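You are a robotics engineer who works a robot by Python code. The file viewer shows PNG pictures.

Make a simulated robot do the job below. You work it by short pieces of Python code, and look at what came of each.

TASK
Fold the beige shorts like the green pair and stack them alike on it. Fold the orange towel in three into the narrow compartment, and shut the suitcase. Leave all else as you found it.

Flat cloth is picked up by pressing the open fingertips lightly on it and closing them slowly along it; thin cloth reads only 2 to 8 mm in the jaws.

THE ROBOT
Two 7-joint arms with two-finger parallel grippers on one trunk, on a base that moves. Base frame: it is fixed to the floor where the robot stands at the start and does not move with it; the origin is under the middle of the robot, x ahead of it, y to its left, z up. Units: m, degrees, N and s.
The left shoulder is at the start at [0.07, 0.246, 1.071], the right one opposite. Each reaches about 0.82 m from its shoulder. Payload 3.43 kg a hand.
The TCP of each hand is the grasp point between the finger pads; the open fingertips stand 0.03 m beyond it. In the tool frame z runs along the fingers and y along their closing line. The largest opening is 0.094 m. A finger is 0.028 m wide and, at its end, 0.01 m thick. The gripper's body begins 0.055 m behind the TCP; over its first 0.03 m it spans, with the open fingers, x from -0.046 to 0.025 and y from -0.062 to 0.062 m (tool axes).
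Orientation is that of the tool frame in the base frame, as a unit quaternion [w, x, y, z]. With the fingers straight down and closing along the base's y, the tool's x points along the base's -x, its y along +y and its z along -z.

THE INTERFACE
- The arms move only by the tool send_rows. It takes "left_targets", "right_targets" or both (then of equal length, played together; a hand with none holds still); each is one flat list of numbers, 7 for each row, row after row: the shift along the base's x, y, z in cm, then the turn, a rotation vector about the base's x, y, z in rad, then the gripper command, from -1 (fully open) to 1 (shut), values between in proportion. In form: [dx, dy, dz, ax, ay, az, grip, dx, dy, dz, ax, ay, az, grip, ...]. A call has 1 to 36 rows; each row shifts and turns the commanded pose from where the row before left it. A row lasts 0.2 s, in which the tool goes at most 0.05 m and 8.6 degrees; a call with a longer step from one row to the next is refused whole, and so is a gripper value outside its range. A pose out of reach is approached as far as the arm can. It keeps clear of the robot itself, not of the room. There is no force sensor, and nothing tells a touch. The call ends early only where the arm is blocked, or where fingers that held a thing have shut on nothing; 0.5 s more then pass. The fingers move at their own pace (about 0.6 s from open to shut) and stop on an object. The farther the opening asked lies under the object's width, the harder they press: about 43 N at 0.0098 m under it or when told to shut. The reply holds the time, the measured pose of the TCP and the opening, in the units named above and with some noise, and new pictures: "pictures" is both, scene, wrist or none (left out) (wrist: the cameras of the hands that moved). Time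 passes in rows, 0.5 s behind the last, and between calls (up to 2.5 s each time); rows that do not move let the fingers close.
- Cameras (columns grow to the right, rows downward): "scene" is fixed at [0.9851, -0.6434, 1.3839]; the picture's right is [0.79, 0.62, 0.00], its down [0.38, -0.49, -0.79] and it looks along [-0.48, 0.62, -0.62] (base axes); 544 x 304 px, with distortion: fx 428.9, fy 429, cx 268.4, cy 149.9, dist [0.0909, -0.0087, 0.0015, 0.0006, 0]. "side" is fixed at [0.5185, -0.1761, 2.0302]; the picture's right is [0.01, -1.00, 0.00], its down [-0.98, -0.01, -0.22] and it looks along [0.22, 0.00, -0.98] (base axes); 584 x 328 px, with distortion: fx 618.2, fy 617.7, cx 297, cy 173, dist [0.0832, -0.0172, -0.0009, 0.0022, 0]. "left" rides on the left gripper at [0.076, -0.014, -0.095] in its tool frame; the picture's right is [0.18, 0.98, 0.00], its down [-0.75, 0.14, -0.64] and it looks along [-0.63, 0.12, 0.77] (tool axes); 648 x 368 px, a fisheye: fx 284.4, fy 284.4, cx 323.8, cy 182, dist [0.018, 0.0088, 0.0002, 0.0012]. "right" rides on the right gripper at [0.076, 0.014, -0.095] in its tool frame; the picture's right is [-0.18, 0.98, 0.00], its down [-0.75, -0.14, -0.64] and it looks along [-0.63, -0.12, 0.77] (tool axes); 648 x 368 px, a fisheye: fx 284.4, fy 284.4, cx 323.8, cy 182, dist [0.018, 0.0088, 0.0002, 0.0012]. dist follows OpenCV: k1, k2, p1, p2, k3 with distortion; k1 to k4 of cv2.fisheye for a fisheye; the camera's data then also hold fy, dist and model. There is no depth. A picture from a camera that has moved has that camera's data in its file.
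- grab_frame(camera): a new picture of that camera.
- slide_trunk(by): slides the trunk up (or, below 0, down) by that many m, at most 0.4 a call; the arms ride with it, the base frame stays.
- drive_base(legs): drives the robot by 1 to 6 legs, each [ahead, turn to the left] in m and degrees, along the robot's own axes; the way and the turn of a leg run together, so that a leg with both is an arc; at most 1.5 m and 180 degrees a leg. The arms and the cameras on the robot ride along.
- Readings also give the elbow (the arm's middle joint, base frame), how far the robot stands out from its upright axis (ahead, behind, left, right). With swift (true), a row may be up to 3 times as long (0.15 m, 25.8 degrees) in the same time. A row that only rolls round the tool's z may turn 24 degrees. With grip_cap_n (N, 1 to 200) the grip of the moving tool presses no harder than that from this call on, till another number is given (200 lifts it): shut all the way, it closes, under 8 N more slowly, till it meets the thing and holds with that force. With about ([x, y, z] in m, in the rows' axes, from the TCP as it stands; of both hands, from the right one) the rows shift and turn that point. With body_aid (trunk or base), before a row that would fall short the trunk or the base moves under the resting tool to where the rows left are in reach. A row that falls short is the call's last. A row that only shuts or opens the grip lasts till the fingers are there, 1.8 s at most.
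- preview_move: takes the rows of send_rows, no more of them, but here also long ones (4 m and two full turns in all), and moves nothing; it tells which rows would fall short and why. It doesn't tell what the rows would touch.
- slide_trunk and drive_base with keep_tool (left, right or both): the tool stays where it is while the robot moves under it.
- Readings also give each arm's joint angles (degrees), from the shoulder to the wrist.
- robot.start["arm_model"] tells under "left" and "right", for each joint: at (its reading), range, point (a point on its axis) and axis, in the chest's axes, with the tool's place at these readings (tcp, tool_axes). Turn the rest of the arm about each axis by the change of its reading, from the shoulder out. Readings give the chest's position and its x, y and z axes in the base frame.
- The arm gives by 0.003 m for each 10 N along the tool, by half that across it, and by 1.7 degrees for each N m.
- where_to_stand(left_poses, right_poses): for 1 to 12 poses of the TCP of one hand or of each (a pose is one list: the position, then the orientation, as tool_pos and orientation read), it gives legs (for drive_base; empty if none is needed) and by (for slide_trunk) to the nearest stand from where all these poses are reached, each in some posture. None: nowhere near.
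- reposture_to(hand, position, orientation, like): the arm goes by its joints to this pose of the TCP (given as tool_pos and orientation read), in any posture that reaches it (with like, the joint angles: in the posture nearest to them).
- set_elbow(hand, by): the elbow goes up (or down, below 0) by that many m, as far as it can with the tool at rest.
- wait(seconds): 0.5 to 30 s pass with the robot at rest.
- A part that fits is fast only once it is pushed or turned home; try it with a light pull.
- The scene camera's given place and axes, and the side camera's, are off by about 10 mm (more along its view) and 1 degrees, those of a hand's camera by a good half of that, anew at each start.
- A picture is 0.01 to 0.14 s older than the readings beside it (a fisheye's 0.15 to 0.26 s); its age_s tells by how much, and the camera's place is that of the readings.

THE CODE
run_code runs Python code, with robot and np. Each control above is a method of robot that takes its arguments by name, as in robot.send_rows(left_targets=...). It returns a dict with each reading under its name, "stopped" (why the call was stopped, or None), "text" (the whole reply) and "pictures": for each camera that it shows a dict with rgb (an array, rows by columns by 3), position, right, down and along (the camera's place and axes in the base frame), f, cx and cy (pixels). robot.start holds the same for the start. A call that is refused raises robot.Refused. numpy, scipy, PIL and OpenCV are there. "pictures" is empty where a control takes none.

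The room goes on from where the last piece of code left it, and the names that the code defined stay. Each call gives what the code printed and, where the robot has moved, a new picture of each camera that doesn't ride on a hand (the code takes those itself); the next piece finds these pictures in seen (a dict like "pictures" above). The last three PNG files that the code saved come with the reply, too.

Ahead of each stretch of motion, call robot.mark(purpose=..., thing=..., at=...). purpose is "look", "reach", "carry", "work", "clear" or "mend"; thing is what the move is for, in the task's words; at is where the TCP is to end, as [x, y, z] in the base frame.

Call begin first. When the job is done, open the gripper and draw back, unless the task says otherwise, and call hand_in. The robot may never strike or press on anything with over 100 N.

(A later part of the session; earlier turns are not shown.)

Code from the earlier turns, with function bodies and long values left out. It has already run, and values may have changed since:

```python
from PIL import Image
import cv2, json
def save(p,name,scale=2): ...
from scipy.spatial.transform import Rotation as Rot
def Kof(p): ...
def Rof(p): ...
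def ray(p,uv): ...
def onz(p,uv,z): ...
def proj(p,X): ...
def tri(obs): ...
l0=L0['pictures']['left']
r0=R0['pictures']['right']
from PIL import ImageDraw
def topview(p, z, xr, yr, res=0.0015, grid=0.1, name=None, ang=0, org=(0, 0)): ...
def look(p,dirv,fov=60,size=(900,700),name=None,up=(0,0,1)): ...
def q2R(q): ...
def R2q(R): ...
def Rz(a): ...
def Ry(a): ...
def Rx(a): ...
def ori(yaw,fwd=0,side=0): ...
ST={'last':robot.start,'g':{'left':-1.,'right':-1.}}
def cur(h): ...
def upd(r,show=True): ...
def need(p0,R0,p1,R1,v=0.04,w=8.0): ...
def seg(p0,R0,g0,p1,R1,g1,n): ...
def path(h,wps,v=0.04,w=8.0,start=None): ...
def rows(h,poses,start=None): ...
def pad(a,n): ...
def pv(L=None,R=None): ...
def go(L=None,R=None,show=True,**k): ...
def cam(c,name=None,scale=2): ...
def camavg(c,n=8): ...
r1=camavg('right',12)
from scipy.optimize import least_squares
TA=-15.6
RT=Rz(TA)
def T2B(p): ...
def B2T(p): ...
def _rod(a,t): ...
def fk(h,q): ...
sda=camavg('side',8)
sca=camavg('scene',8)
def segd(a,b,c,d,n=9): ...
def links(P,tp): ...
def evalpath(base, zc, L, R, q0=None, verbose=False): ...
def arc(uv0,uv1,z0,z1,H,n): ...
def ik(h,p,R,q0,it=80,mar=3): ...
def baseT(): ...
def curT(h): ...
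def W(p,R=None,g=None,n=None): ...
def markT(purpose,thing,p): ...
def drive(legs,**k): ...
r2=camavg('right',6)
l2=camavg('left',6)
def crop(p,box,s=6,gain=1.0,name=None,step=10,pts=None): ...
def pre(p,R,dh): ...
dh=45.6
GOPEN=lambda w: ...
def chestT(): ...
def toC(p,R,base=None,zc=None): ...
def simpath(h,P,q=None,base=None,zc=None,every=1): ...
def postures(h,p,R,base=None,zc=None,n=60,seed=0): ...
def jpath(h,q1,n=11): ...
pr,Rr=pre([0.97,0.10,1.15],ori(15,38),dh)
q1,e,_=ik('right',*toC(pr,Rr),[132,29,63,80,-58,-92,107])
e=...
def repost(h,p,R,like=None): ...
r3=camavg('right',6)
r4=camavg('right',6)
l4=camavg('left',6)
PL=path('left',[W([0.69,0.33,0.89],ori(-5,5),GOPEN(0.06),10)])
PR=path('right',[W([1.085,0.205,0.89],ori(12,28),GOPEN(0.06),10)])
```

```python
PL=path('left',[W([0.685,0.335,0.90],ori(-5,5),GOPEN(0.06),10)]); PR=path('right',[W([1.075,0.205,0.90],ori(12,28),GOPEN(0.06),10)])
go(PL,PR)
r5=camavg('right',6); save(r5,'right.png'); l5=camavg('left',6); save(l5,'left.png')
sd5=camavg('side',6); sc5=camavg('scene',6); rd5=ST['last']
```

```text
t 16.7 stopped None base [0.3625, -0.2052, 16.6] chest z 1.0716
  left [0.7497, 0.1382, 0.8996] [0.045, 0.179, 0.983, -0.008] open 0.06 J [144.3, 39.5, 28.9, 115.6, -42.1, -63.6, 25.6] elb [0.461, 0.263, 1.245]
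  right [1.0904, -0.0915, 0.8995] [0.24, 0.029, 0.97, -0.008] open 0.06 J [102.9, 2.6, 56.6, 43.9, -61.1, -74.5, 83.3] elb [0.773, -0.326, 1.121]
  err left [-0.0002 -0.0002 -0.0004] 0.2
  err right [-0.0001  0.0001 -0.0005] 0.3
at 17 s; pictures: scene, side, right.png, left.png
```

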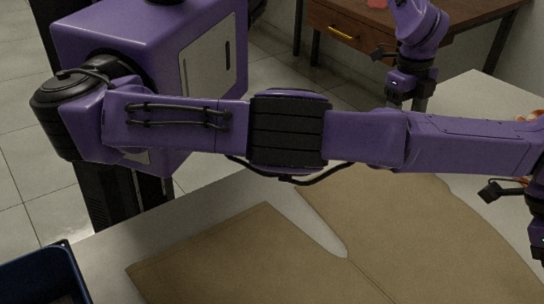

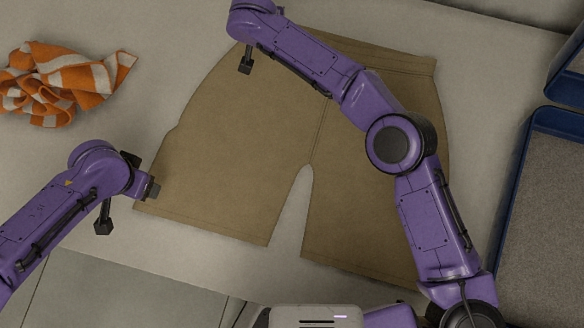

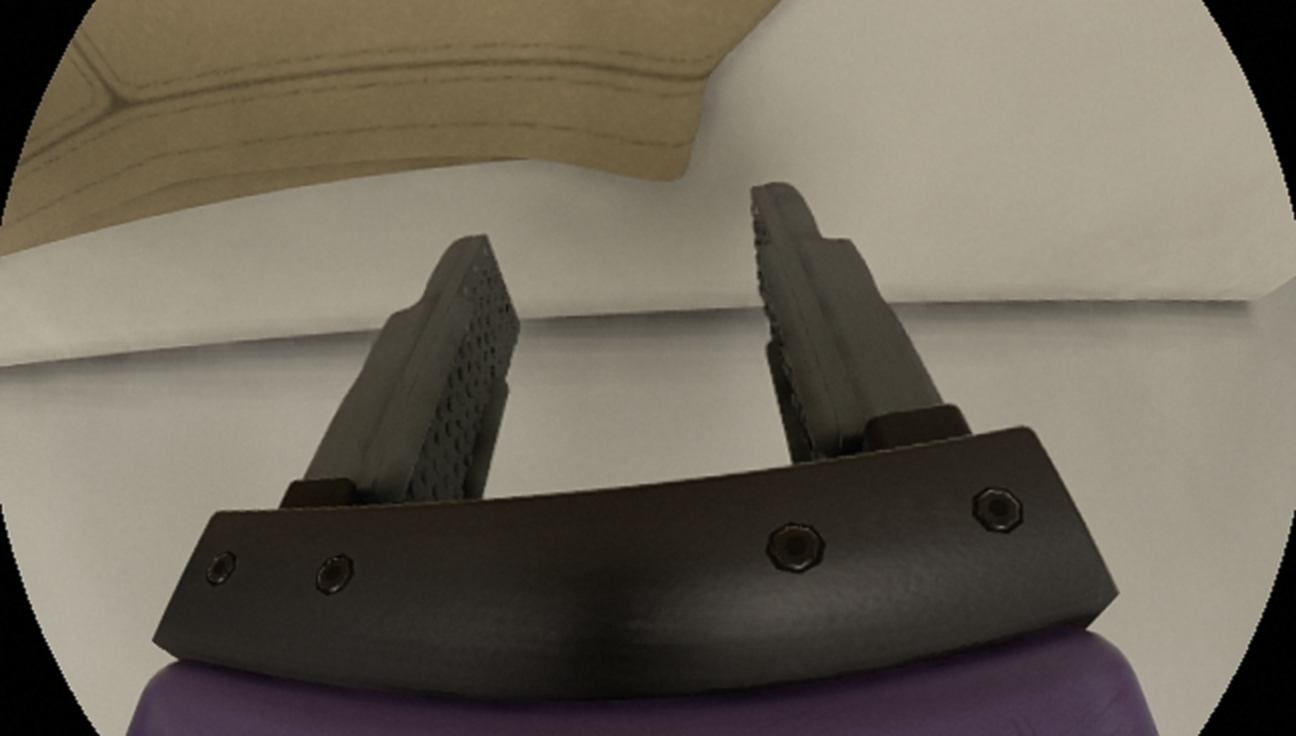

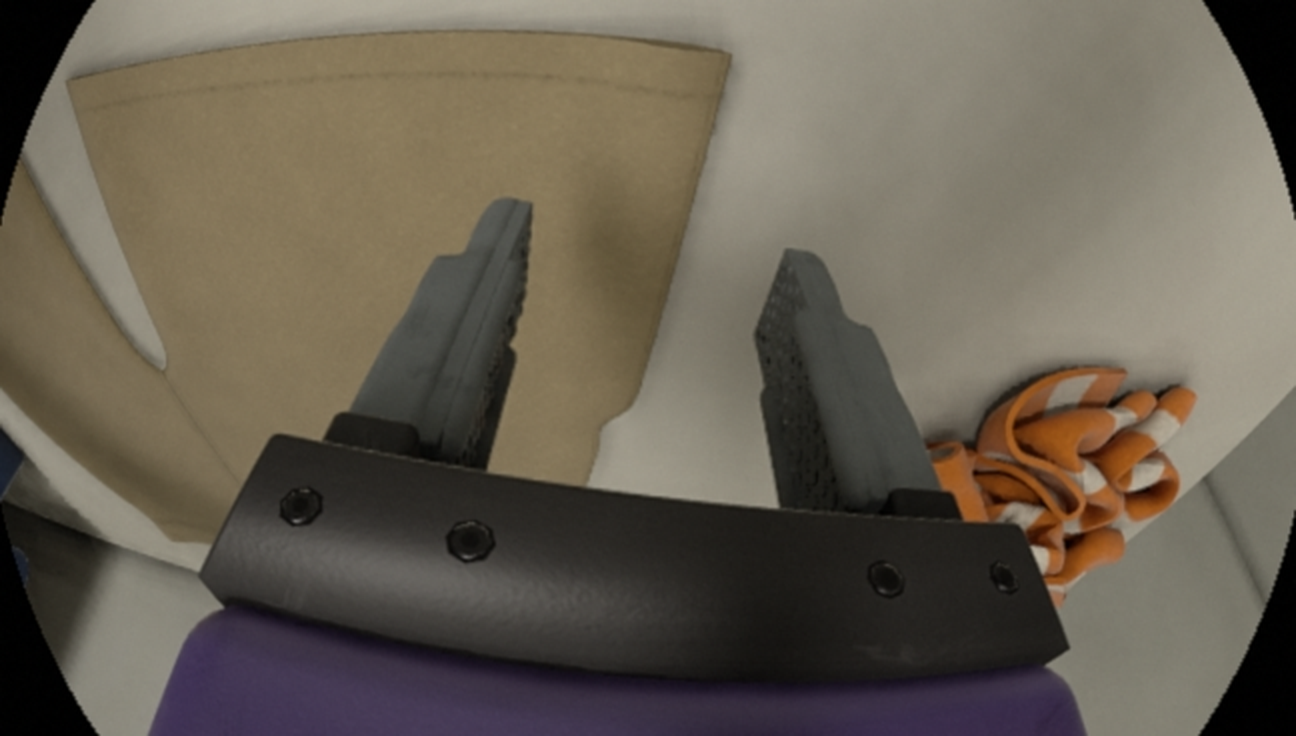

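```python
h2=lambda u,v:((u-0.5)/2,(v-0.5)/2)
IM={'sd':(sda,'side',None),'sc':(sca,'scene',None),'l0':(l0,'left',0),'r0':(r0,'right',0),'r1':(r1,'right',0),'l2':(l2,'left',1),'r2':(r2,'right',1),'r3':(r3,'right',1),'l4':(l4,'left',2),'r4':(r4,'right',2),'l5':(l5,'left',2),'r5':(r5,'right',2)}
OB={
'Lout':{'sd':(132.5,208),'sc':(387.5,139.3),'l0':h2(644,446),'l4':h2(903,127),'l5':h2(732,53)},
'Lin':{'sd':(267,246),'sc':(294,187),'l0':h2(293,317),'l5':h2(68,80)},
'Rin':{'sd':(300.5,256.5),'sc':(266.5,201.3),'l0':h2(215,284)},
'Rout':{'sd':(440.5,296),'sc':(124.7,269.5),'r0':h2(443,481)},
'crotch':{'sd':(308.5,163.5),'sc':(347,258),'l2':h2(906,12),'l4':h2(238,16),'l5':h2(165,371)},
'V':{'sd':(338.5,62.5),'l4':h2(156,282),'r5':h2(118,105)},
'WLlow':{'sd':(253,29.3),'l2':h2(1065,381),'r5':h2(708,77)},
'WL':{'sd':(259.3,12),'l2':h2(1049,421),'r5':h2(685,181)},
'WR':{'sd':(436.5,57.5),'l2':h2(576,441),'r1':h2(1123,199)},
'WRlow':{'sd':(432.5,76.3),'l2':h2(569,402),'r1':h2(1119,176)},
'towel':{'sd':(138,57.5),'l4':h2(640,480),'l2':h2(1280,252)},
'TLF':{'sc':(473,69.3),'l0':h2(1082,499),'l4':h2(1183,428)},
'TRF':{'r1':(132,121.5),'r2':(215.5,55.5)},
'div':{'r1':(404,165),'l2':(38,201),'r3':h2(438,81)},
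'gW':{'r1':(310.5,170.5),'r2':(467.5,44.5),'r3':h2(267,143)},
'gH1':{'r1':(263,170.5),'r2':(408.5,64),'r3':h2(189,168)},
'gH2':{'r1':(257,169.5),'r2':(397.5,67.5),'r3':h2(176,169)},
'gWL':{'r1':(375.5,141.5),'r3':h2(343,43)},
}
def sheet(OB,name,R=9,s=6):
    items=[(k,i,uv) for k in OB for i,uv in OB[k].items()]; n=len(items); C=11; w=2*R*s
    sh=Image.new('RGB',(C*(w+4),((n+C-1)//C)*(w+4)))
    for j,(k,i,uv) in enumerate(items):
        M=np.array([[1/s,0,uv[0]-R],[0,1/s,uv[1]-R]]); a=cv2.warpAffine(IM[i][0]['rgb'],M,(w,w),flags=cv2.INTER_CUBIC|cv2.WARP_INVERSE_MAP)
        a=a.astype(float); lo,hi=np.percentile(a,1),np.percentile(a,99); a=np.clip((a-lo)/(hi-lo+1)*230+10,0,255).astype('u1')
        im=Image.fromarray(a); d=ImageDraw.Draw(im); d.ellipse([w/2-2,w/2-2,w/2+2,w/2+2],outline='red'); d.text((1,1),k+' '+i,fill='cyan'); sh.paste(im,((j%C)*(w+4),(j//C)*(w+4)))
    sh.save(name)
sheet(OB,'a.png')
```

```text
at 17 s; pictures: a.png
```

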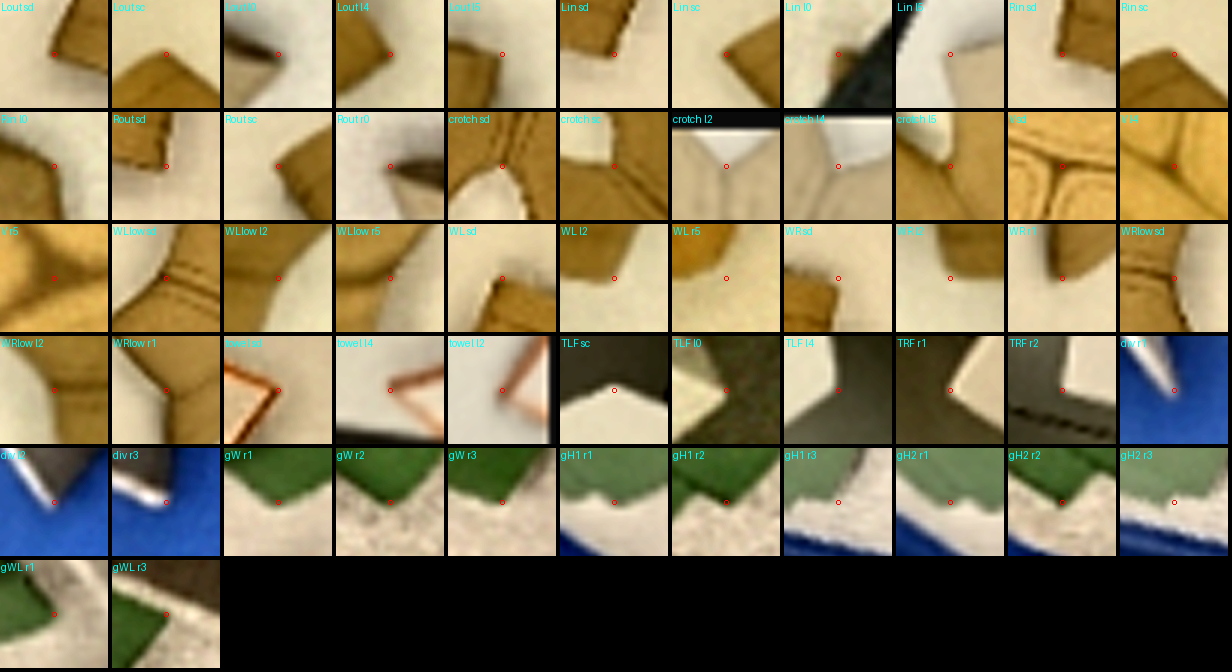

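```python
OB['WL']['sd']=(258.3,12.5); OB['WR']['sd']=(436.7,58.7); OB['V']['r5']=(57.5,51.3); OB['V']['l4']=(77,140.5)
def corr(p,x):
    q=dict(p); R0=Rof(p); R1=R0@Rot.from_rotvec(x[3:6]).as_matrix()
    q['position']=np.array(p['position'])+R0@x[:3]; q['right'],q['down'],q['along']=R1.T; return q
def odo(p,o,c):
    q=dict(p); Rr=Rot.from_rotvec([0,0,o[2]]); c=np.array([c[0],c[1],0])
    q['position']=c+Rr.apply(np.array(p['position'])-c)+[o[0],o[1],0]
    for k in('right','down','along'): q[k]=Rr.apply(p[k])
    return q
CN=['side','scene','left','right']; CEN={0:(0,0),1:(0.363,-0.203),2:(0.363,-0.205)}
def toolcam(h):
    p=l0 if h=='left' else r0; s=robot.start; Rt=q2R(s[h+'_orientation']); q=dict(p)
    q['position']=Rt.inv().apply(np.array(p['position'])-s[h+'_tool_pos'])
    for k in('right','down','along'): q[k]=Rt.inv().apply(p[k])
    return q
TC={h:toolcam(h) for h in('left','right')}
FO=[('left',0.0939,-1,1,h2(463,193)),('left',0.0939,1,1,h2(849,263)),('left',0.0939,1,-1,h2(812,345)),('left',0.06,-1,1,h2(532,203)),('left',0.06,1,1,h2(787,249)),('left',0.06,1,-1,h2(755,333)),
('right',0.0939,-1,1,h2(424,250)),('right',0.0939,-1,-1,h2(461,335)),('right',0.0939,1,1,h2(826,180)),('right',0.06,-1,1,h2(486,235)),('right',0.06,-1,-1,h2(520,325)),('right',0.06,1,1,h2(751,187))]
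names=list(OB)
def unpack(x):
    C={c:x[6*i:6*i+6] for i,c in enumerate(CN)}; O={0:x[24:27],1:x[27:30],2:np.zeros(3)}; return C,O,x[30:33],x[33:].reshape(-1,3)
def resid(x):
    C,O,F,X=unpack(x); r=[]; cams={}
    for i,(p,c,st) in IM.items():
        q=corr(p,C[c]); cams[i]=q if st is None else odo(q,O[st],CEN[st])
    for k,Xk in zip(names,X):
        for i,uv in OB[k].items(): r+=list((proj(cams[i],Xk)[0]-uv)/(0.5 if i in('sd','sc') else 0.8))
    for h,o,sy,sx,uv in FO: r+=list((proj(corr(TC[h],C[h]),[sx*F[0],sy*(o/2+F[2]),F[1]])[0]-uv)/1.0)
    for c in CN:
        s=1 if c in('side','scene') else 0.55; r+=list(C[c][:3]/(0.008*s))+list(C[c][3:]/(np.radians(0.8)*s))
    r+=list(O[0]/[0.008,0.008,0.008])+list(O[1]/[0.003,0.003,0.006])+list((F-[0.012,0.03,0])/[0.003,0.001,0.001])
    return np.array(r)
X0=np.array([tri([(IM[i][0],uv) for i,uv in OB[k].items()])[0] for k in names])
x0=np.r_[np.zeros(30),0.012,0.03,0,X0.ravel()]
sol=least_squares(resid,x0,loss='soft_l1',x_scale=0.01)
CAL,OD,F,X=unpack(sol.x); print(np.sqrt(np.mean(sol.fun**2)),np.abs(sol.fun).max())
for c in CN: print(c,CAL[c][:3],np.degrees(CAL[c][3:]))
print(OD,F)
cov=np.linalg.inv(sol.jac.T@sol.jac); sg=np.sqrt(np.diag(cov))[33:].reshape(-1,3)
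for k,Xk,s in zip(names,X,sg): print(k,B2T(Xk),s)
```

```text
0.6752697219025188 2.8783204970256193
side [-0.0061  0.0028 -0.007 ] [ 0.2667 -0.1982 -0.0138]
scene [-0.0025 -0.0044 -0.0146] [ 0.2908  0.7766 -2.0678]
left [-0.0009  0.0012  0.0053] [-0.6144  0.0512 -0.6555]
right [0.0053 0.0042 0.012 ] [-0.093   0.2018  0.0166]
{0: array([-0.0007,  0.0027, -0.0011]), 1: array([0.0012, 0.0006, 0.0002]), 2: array([0., 0., 0.])} [0.0134 0.0297 0.0012]
Lout [0.6465 0.3534 0.8064] [0.001  0.0006 0.002 ]
Lin [0.6488 0.0735 0.8008] [0.0013 0.0014 0.0019]
Rin [0.6494 0.0035 0.7995] [0.0016 0.0014 0.0022]
Rout [ 0.6511 -0.2786  0.8036] [0.0018 0.002  0.0026]
crotch [0.8366 0.0395 0.801 ] [0.0013 0.0011 0.0019]
V [1.0638 0.0396 0.8049] [0.0015 0.0016 0.0019]
WLlow [1.0848 0.2364 0.81  ] [0.0032 0.0007 0.0036]
WL [1.1201 0.2318 0.8216] [0.0034 0.0007 0.003 ]
WR [ 1.1245 -0.1558  0.8148] [0.0032 0.0025 0.0044]
WRlow [ 1.0872 -0.157   0.8094] [0.0033 0.0025 0.005 ]
towel [0.9547 0.4501 0.8067] [0.003  0.0018 0.0035]
TLF [0.5331 0.8511 0.7987] [0.0027 0.0068 0.0042]
TRF [ 0.5426 -1.0544  0.7939] [0.0042 0.0061 0.0068]
div [ 1.0408 -0.6092  0.8586] [0.0033 0.0038 0.003 ]
gW [ 0.9623 -0.8341  0.8107] [0.0043 0.0033 0.003 ]
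gH1 [ 0.8892 -0.9338  0.8028] [0.0046 0.0039 0.0035]
gH2 [ 0.8762 -0.9508  0.7985] [0.0045 0.0036 0.0034]
gWL [ 0.9669 -0.6436  0.824 ] [0.0035 0.0038 0.0039]
at 17 s; pictures: none, as the robot has not moved
```

```python
def C(p,c): return corr(p,CAL[c])
def cav(c,n=5): return C(camavg(c,n),c)
ZT=0.797
def tipdrop(R):
    return -min((R.apply([sx*0.013,0,0.03]))[2] for sx in(-1,1))
RL=ori(-5,3); RR=ori(10,33)
gl=np.array([0.682,0.328,ZT+tipdrop(RL)]); gr=np.array([1.088,0.215,ZT+tipdrop(RR)]); print(gl,gr)
PL=path('left',[W(gl+[0,0,0.02],RL,None,3),W(gl+[0,0,0.005],None,None,2)]); PR=path('right',[W(gr+[0,0,0.02],RR,None,3),W(gr+[0,0,0.005],None,None,2)])
pv(PL,PR); simpath('right',PR,every=2)
def tips(p,R,o): return np.array([p+R.apply([sx*0.013,sy*o/2,0.03]) for sx,sy in((1,-1),(-1,-1),(-1,1),(1,1))])
def overlay(p,ptsT,name,s=2):
    im=Image.fromarray(p['rgb']).resize((p['rgb'].shape[1]*s,p['rgb'].shape[0]*s),Image.LANCZOS); d=ImageDraw.Draw(im)
    for u,v in proj(p,T2B(ptsT)): u=(u+0.5)*s;v=(v+0.5)*s; d.ellipse([u-3,v-3,u+3,v+3],outline='red')
    im.save(name)
overlay(C(l5,'left'),tips(gl,RL,0.06),'a.png'); overlay(C(r5,'right'),tips(gr,RR,0.06),'b.png')
```

```text
[0.682  0.328  0.8276] [1.088  0.215  0.8292]
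rows 5 every row is in reach
0 0.0 [100.   0.  55.  40. -63. -72.  83.] elb [ 0.36 -0.22  0.04]
2 0.0 [ 96.  -3.  53.  35. -67. -67.  85.] elb [ 0.36 -0.21  0.01]
4 0.0 [ 94.  -4.  52.  33. -68. -66.  84.] elb [ 0.36 -0.2   0.  ]
at 17 s; pictures: scene, side, a.png, b.png
```

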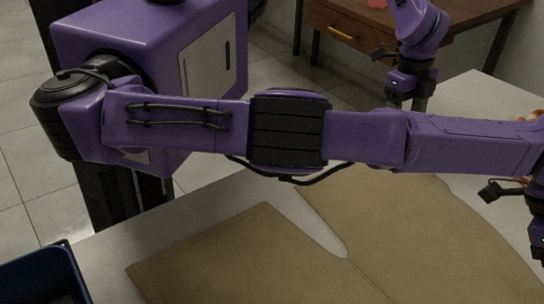

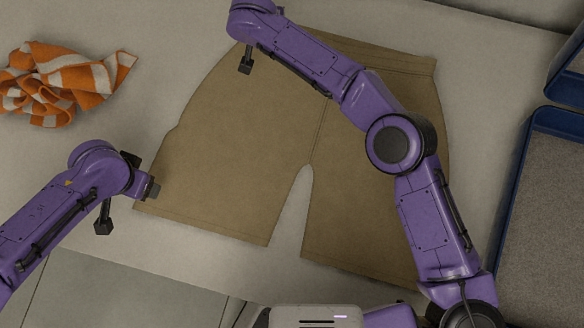

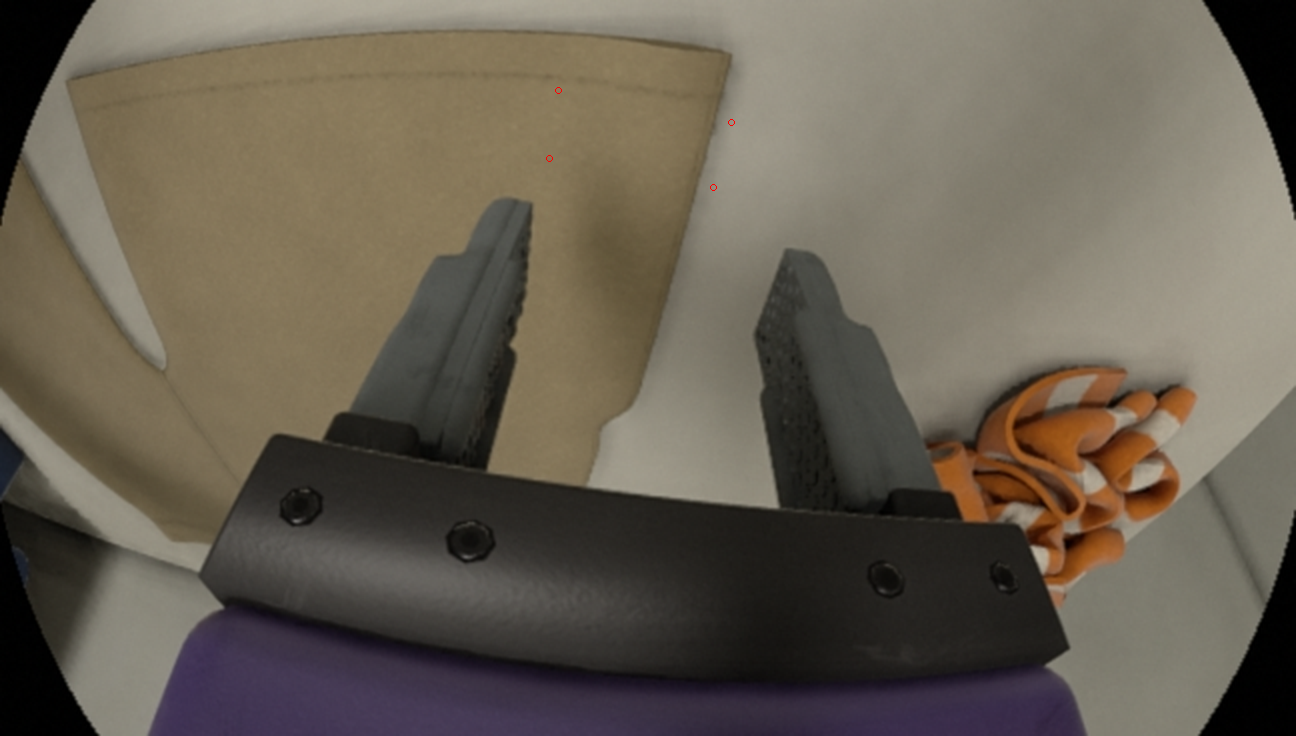

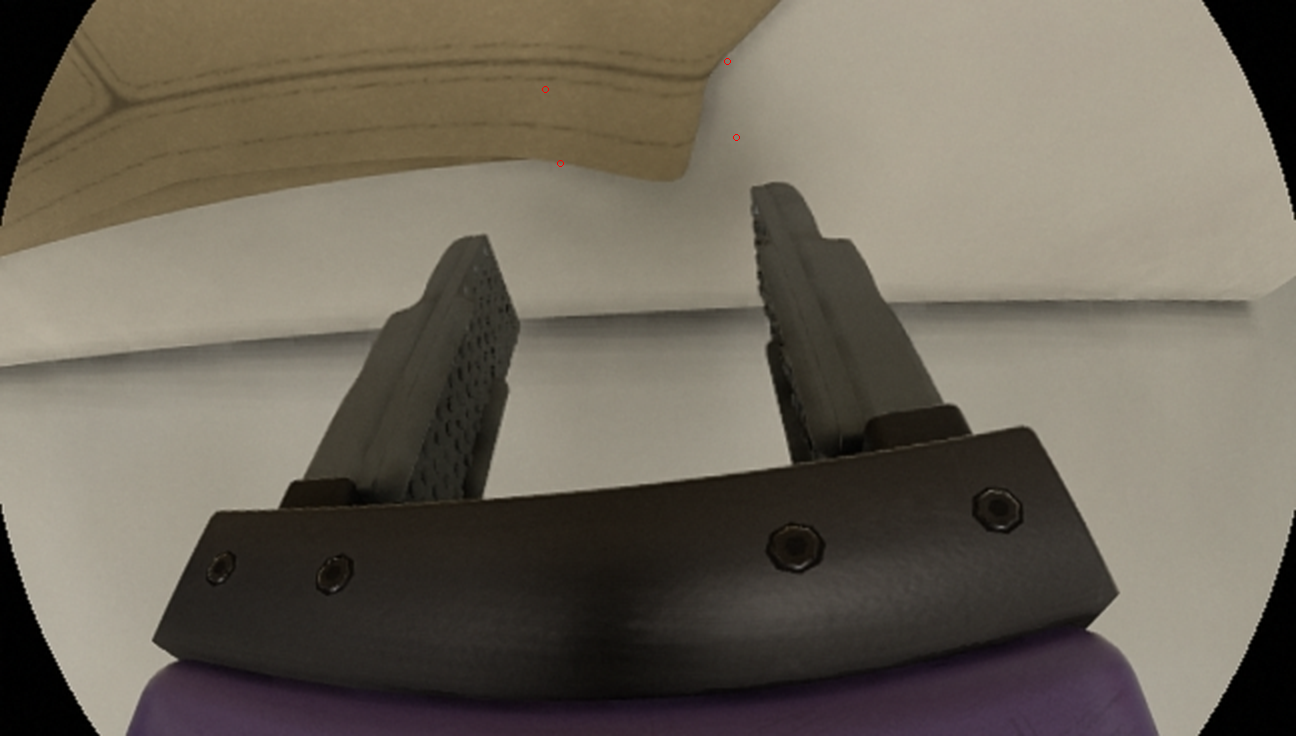

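```python
PL=path('left',[W(gl+[0,0,0.02],RL,None,3),W(gl+[0,0,0.001],None,None,3)]); PR=path('right',[W(gr+[0,0,0.02],RR,None,3),W(gr+[0,0,0.001],None,None,3)])
go(PL,PR)
r6=cav('right',2); save(r6,'right.png'); l6=cav('left',2); save(l6,'left.png')
```

```text
t 18.2 stopped None base [0.3625, -0.2052, 16.6] chest z 1.072
  left [0.7452, 0.1323, 0.8328] [0.025, 0.179, 0.984, -0.004] open 0.0597 J [134.8, 35.1, 27.6, 114.4, -49.7, -55.4, 27.3] elb [0.5, 0.257, 1.226]
  right [1.1058, -0.0856, 0.8351] [0.289, 0.048, 0.956, -0.014] open 0.06 J [93.9, -3.1, 52.5, 34.8, -70.0, -65.9, 85.9] elb [0.767, -0.299, 1.074]
  err left [ 0.0001 -0.0002  0.0042] 0.1
  err right [ 0.0001 -0.0001  0.0049] 0.7
at 18 s; pictures: scene, side, right.png, left.png
```

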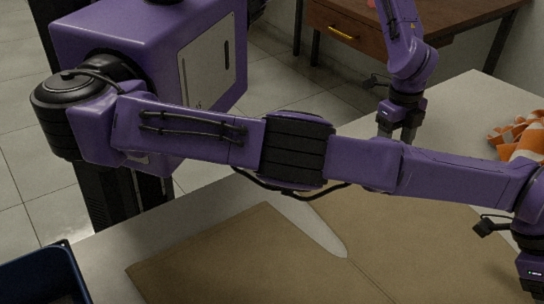

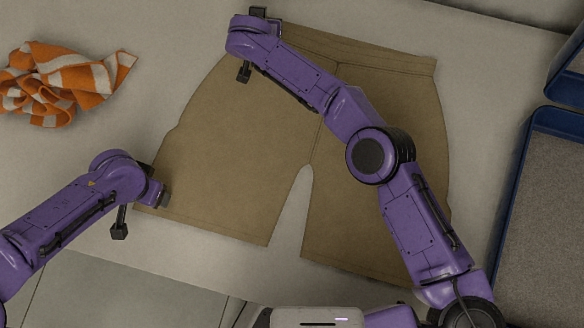

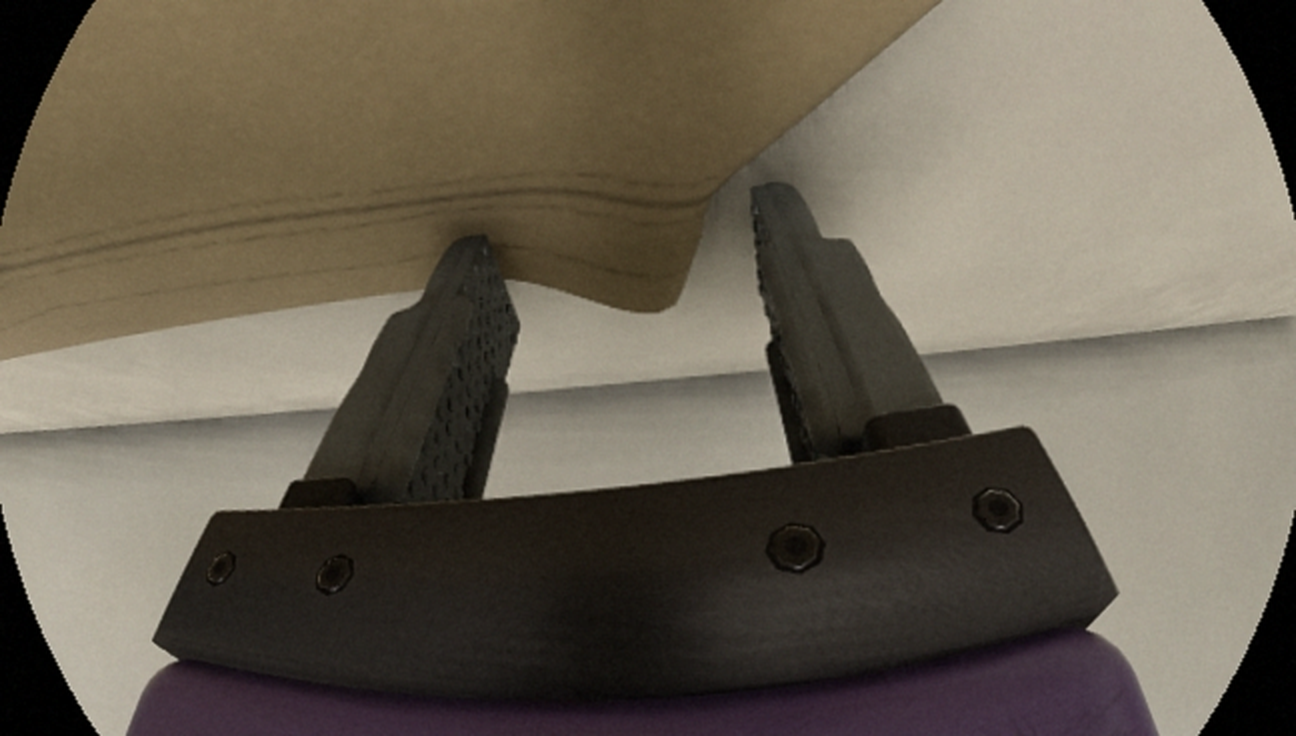

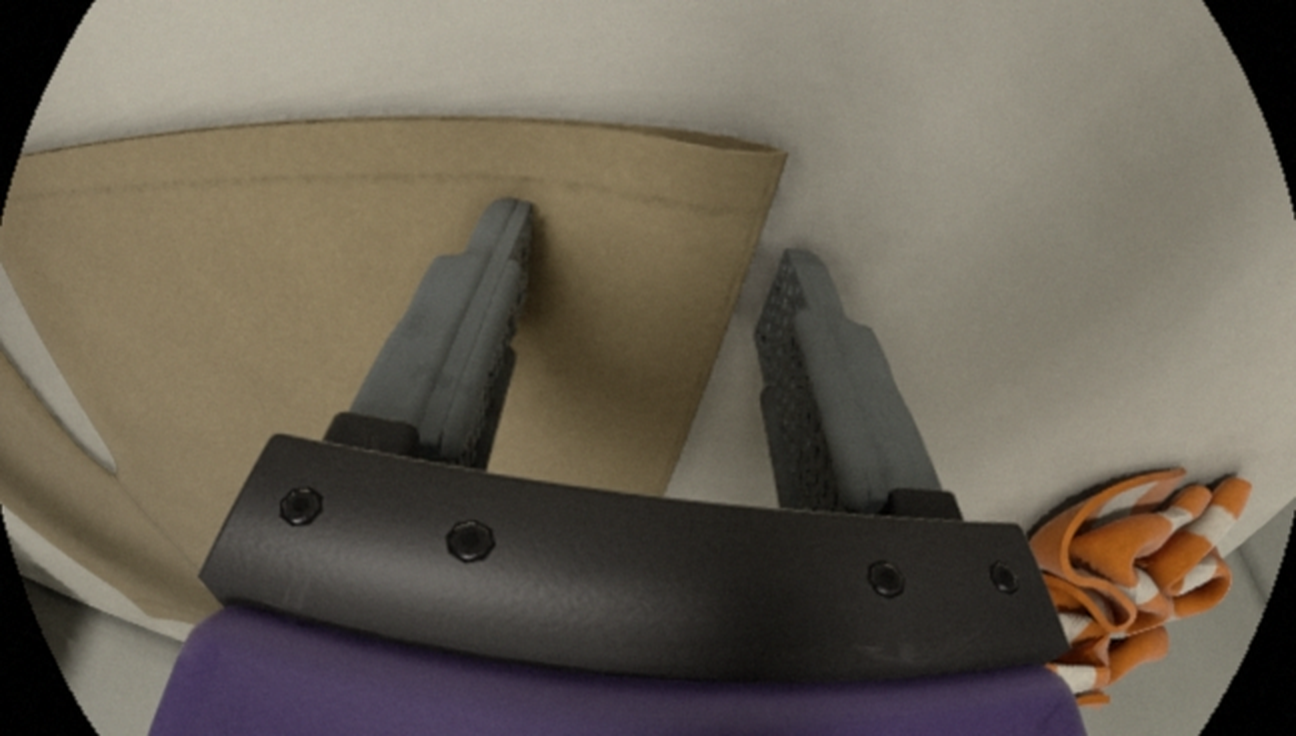

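```python
def relrows(g0,g1,n,d=(0,0,0)): 
    d=T2B(d)*100/n
    return [float(x) for k in range(1,n+1) for x in (*d,0,0,0,g0+(g1-g0)*k/n)]
def grip(hs,g1,n,d=(0,0,0),**k):
    kw={h+'_targets':relrows(ST['g'][h],g1,n,d) for h in hs}
    r=robot.send_rows(**kw,**k); upd(r)
    for h in hs: ST['g'][h]=g1
    if r['stopped']: print(r['text'])
    return r
markT('work','beige shorts',gr)
grip(['left','right'],1,8)
r6=cav('right',2); save(r6,'right.png'); l6=cav('left',2); save(l6,'left.png')
```

```text
t 27.0 stopped None base [0.3625, -0.2052, 16.6] chest z 1.0716
  left [0.7451, 0.1317, 0.8333] [0.026, 0.175, 0.984, -0.007] open 0.0034 J [135.0, 35.2, 27.4, 114.4, -49.4, -55.2, 27.2] elb [0.499, 0.257, 1.226]
  right [1.1054, -0.0862, 0.8358] [0.288, 0.05, 0.956, -0.013] open 0.0053 J [94.1, -3.0, 52.4, 34.9, -69.6, -65.9, 86.1] elb [0.767, -0.3, 1.074]
at 27 s; pictures: scene, side, right.png, left.png
```

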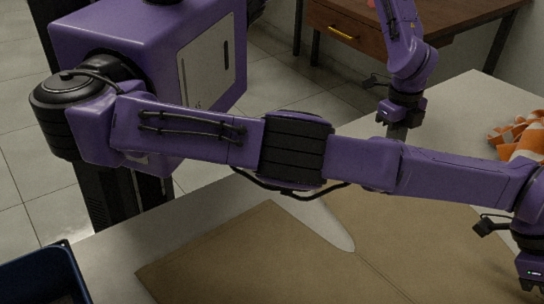

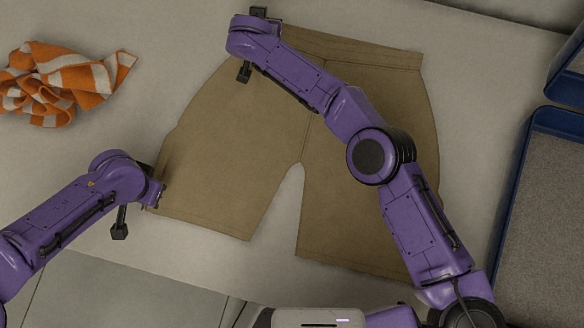

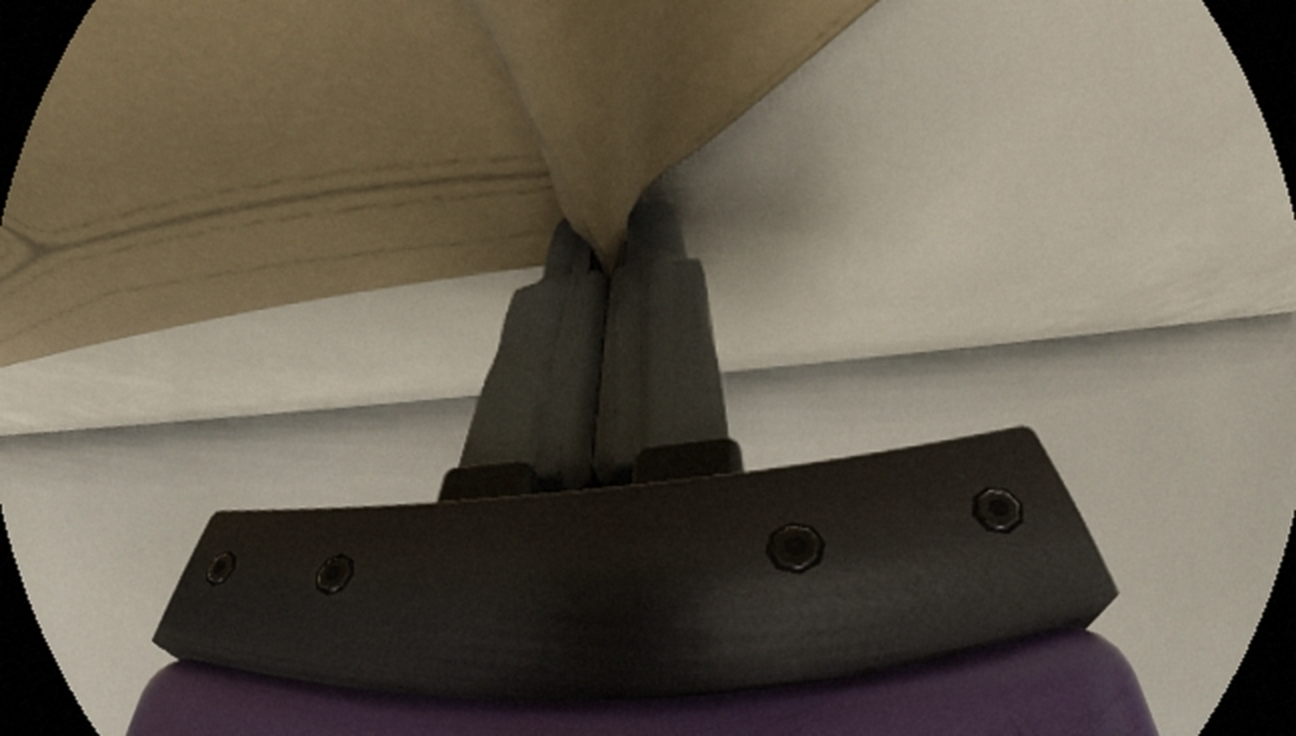

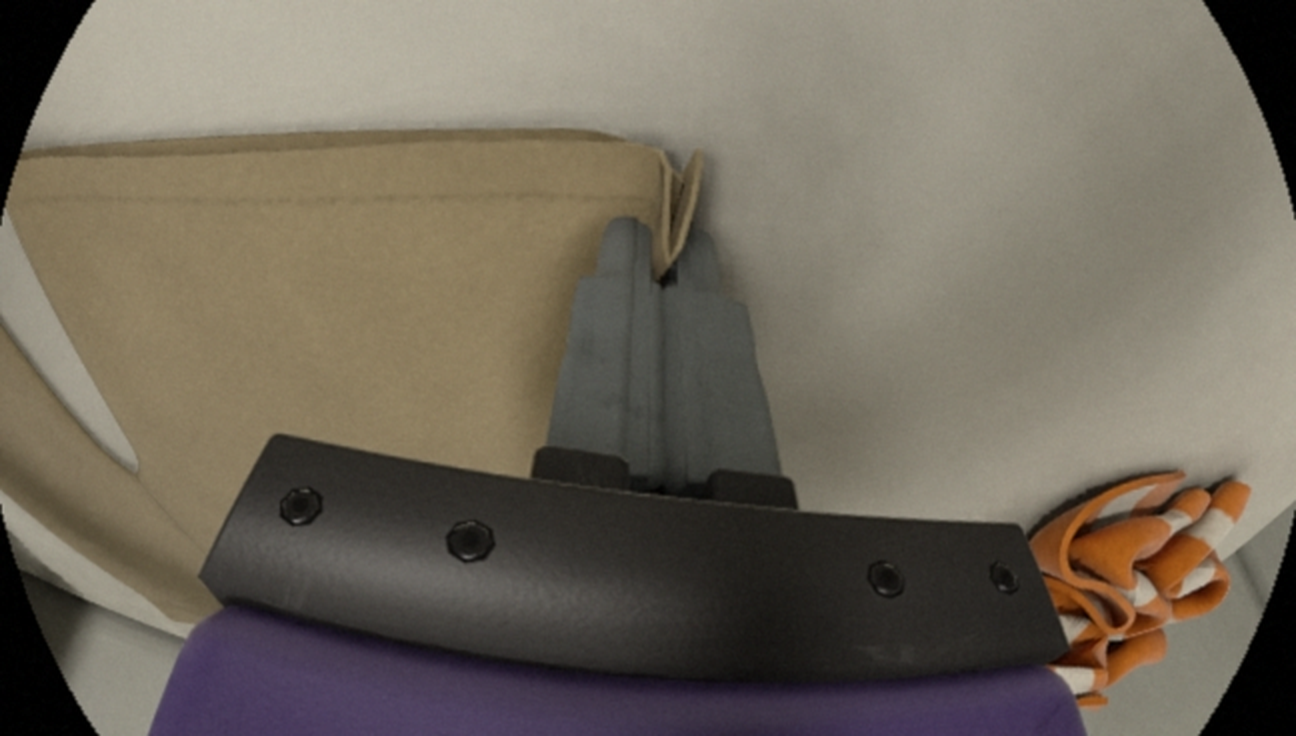

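```python
ZT=0.800
def top(c='side',z=0.803,ur=(0.5,1.3),vr=(-0.5,0.8),res=0.001,name='top.png',n=4,p=None,grid=0.1):
    p=cav(c,n) if p is None else p; topview(p,z,ur,vr,res=res,ang=TA,name=name,grid=grid); return p
sd6=top()
def TP(tip,R): return np.array(tip)-R.apply([0,0,0.03])
def tipT(h): p,R=curT(h); return p+R.apply([0,0,0.03])
print(tipT('left'),tipT('right'))
```

```text
[0.6838 0.327  0.8033] [1.1042 0.2171 0.8108]
at 27 s; pictures: top.png
```

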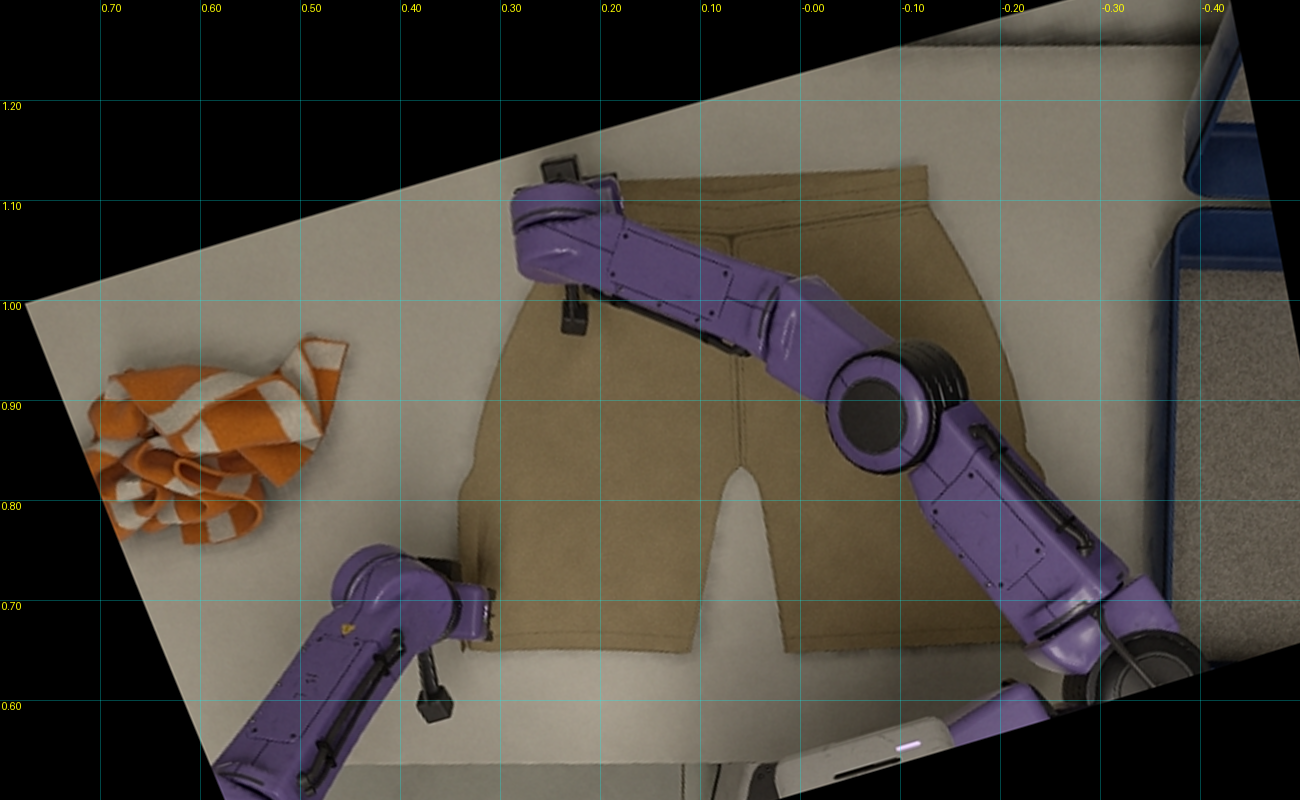

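```python
tl0,tr0=tipT('left'),tipT('right'); Rl0,Rr0=curT('left')[1],curT('right')[1]
tl1=np.array([0.693,-0.207,0.818]); tr1=np.array([1.113,-0.075,0.822])
def arcpt(a,b,H,th,du=0):
    s=(1-np.cos(th))/2; return a+(b-a)*s+np.array([du,0,H])*np.sin(th)
def foldposes(ths):
    L=[];R=[]
    for th in np.radians(ths):
        s=th/np.pi
        Rl=Rx(20*max(0,(s-0.5)/0.5))*ori(-5+5*s,3+7*s); Rr=Rx(42*s)*ori(10-10*s,33-5*s)
        L.append((T2B(TP(arcpt(tl0,tl1,0.185,th,0.022),Rl)),RT*Rl,1)); R.append((T2B(TP(arcpt(tr0,tr1,0.11,th,-0.004),Rr)),RT*Rr,1))
    return L,R
L1,R1=foldposes(np.linspace(0,90,14)[1:]); L2,R2=foldposes(np.linspace(90,180,14)[1:])
pv(L1,R1)
ql=simpath('left',L1,every=4); qr=simpath('right',R1,every=4)
b=baseT()
for hd in(24,16,8,3):
    ql=simpath('left',L1[-1:],ql,base=(b[0],b[1],hd)); qr=simpath('right',R1[-1:],qr,base=(b[0],b[1],hd))
for hd in(8,3):
  print('hd',hd)
  evalpath((b[0],b[1],hd),1.071,[(B2T(p),RT.inv()*R) for p,R,g in L2[::3]],[(B2T(p),RT.inv()*R) for p,R,g in R2[::3]],q0={'left':ql,'right':qr},verbose=True)
print([round(float(np.linalg.norm(a[0]+a[1].apply([0,0,.03])-b_[0]-b_[1].apply([0,0,.03]))),3) for a,b_ in zip(L1+L2,R1+R2)])
```

```text
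rows 13 every row is in reach
0 0.0 [138.  36.  28. 115. -46. -58.  27.] elb [0.25 0.4  0.16]
4 0.0 [148.  33.  34. 117. -34. -67.  32.] elb [0.22 0.39 0.2 ]
8 0.0 [155.  24.  45. 118. -21. -71.  42.] elb [0.2  0.35 0.24]
12 0.0 [158.  10.  58. 114. -11. -69.  54.] elb [0.19 0.27 0.26]
0 0.0 [ 97.  -1.  53.  38. -69. -66.  87.] elb [ 0.36 -0.22  0.02]
4 0.0 [107.  10.  53.  58. -71. -62.  95.] elb [ 0.35 -0.27  0.07]
8 0.0 [117.  24.  51.  76. -75. -57. 100.] elb [ 0.32 -0.34  0.11]
12 0.0 [124.  40.  49.  91. -81. -52. 102.] elb [ 0.28 -0.41  0.11]
0 0.0 [163.  16.  53. 121. -12. -69.  58.] elb [0.17 0.3  0.27]
0 0.0 [117.  26.  55.  80. -76. -51.  96.] elb [ 0.32 -0.35  0.11]
0 0.0 [167.  24.  48. 128. -14. -71.  64.] elb [0.15 0.34 0.26]
0 0.0 [111.  13.  60.  68. -71. -52.  88.] elb [ 0.34 -0.29  0.09]
0 0.0 [167.  37.  48. 134. -20. -78.  78.] elb [0.14 0.4  0.23]
0 0.0 [105.  -1.  66.  52. -66. -54.  79.] elb [ 0.35 -0.22  0.06]
0 0.0 [167.  46.  48. 138. -22. -85.  87.] elb [0.14 0.44 0.21]
0 0.0 [101. -11.  70.  39. -63. -57.  71.] elb [ 0.35 -0.16  0.04]
hd 8
0 left 0.0 [160.  32.  57. 132. -21. -80.  86.] [0.17 0.38 0.24]
0 right 0.0 [106.   4.  66.  58. -67. -52.  80.] [ 0.35 -0.24  0.07]
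   clear 0.266
1 left 0.0 [157.  10.  65. 121. -17. -76.  93.] [0.19 0.27 0.26]
1 right 0.0 [107.  16.  65.  69. -71. -45.  80.] [ 0.35 -0.3   0.07]
   clear 0.246
2 left 0.0 [155. -10.  68. 108. -16. -75.  99.] [0.2  0.17 0.25]
2 right 0.0 [105.  24.  64.  76. -73. -38.  77.] [ 0.34 -0.34  0.06]
   clear 0.192
3 left 0.0 [131. -20.  75.  97. -32. -92. 122.] [0.27 0.12 0.16]
3 right 0.0 [100.  30.  65.  78. -74. -31.  72.] [ 0.33 -0.37  0.03]
   clear 0.131
4 left 0.01 [  73.  -20.   90.   92.  -44. -157.  167.] [ 0.32  0.12 -0.08]
4 right 0.0 [ 93.  32.  68.  76. -73. -25.  65.] [ 0.33 -0.38  0.  ]
   clear 0.121
hd 3
0 left 0.0 [165.  37.  53. 136. -20. -82.  89.] [0.15 0.4  0.23]
0 right 0.0 [103.  -6.  69.  46. -64. -54.  73.] [ 0.35 -0.19  0.05]
   clear 0.252
1 left 0.0 [159.  14.  62. 124. -17. -76.  96.] [0.18 0.29 0.26]
1 right 0.0 [104.   7.  68.  60. -67. -47.  74.] [ 0.35 -0.25  0.06]
   clear 0.233
2 left 0.0 [155.  -6.  66. 112. -16. -75. 101.] [0.2  0.19 0.25]
2 right 0.0 [102.  16.  68.  68. -69. -40.  72.] [ 0.35 -0.3   0.05]
   clear 0.194
3 left 0.0 [143. -20.  68. 100. -23. -80. 113.] [0.24 0.12 0.2 ]
3 right 0.0 [ 97.  22.  69.  70. -69. -34.  66.] [ 0.35 -0.33  0.02]
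   clear 0.134
4 left 0.0 [  98.  -20.   78.   93.  -45. -120.  148.] [0.33 0.12 0.03]
4 right 0.0 [ 89.  24.  73.  68. -68. -29.  59.] [ 0.35 -0.34 -0.01]
   clear 0.112
[0.431, 0.428, 0.424, 0.42, 0.417, 0.413, 0.41, 0.407, 0.404, 0.402, 0.401, 0.4, 0.4, 0.401, 0.403, 0.405, 0.407, 0.411, 0.414, 0.418, 0.422, 0.426, 0.43, 0.433, 0.437, 0.44]
at 27 s; pictures: scene, side
```

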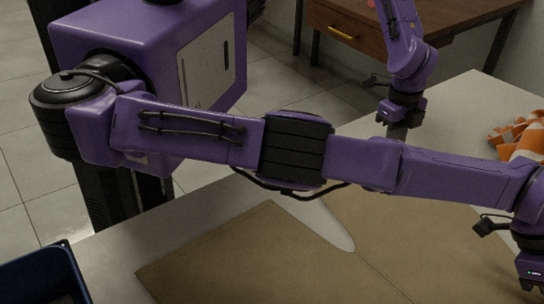

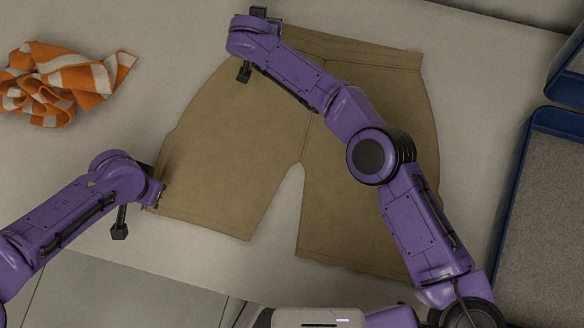

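```python
tl1=np.array([0.698,-0.207,0.818])
L1,R1=foldposes(np.linspace(0,108,17)[1:])
r=pv(L1,R1)
if 'every row' in r['text']:
    markT('work','beige shorts',B2T(L1[-1][0]))
    go(L1,R1)
    r6=cav('right',1); save(r6,'right.png'); l6=cav('left',1); save(l6,'left.png')
```

```text
rows 16 every row is in reach
t 30.8 stopped None base [0.3625, -0.2052, 16.6] chest z 1.071
  left [0.6778, -0.2143, 1.0145] [0.064, 0.158, 0.985, 0.028] open 0.0034 J [155.4, -2.8, 69.1, 106.9, -13.2, -72.8, 68.3] elb [0.496, 0.049, 1.328]
  right [1.055, -0.2797, 0.9397] [0.285, 0.148, 0.929, 0.181] open 0.0049 J [125.6, 50.7, 46.8, 98.9, -85.9, -48.7, 100.5] elb [0.729, -0.571, 1.171]
  err left [ 0.0003  0.0003 -0.0041] 0.6
  err right [ 0.0003  0.0003 -0.0061] 0.4
at 32 s; pictures: scene, side, right.png, left.png
```

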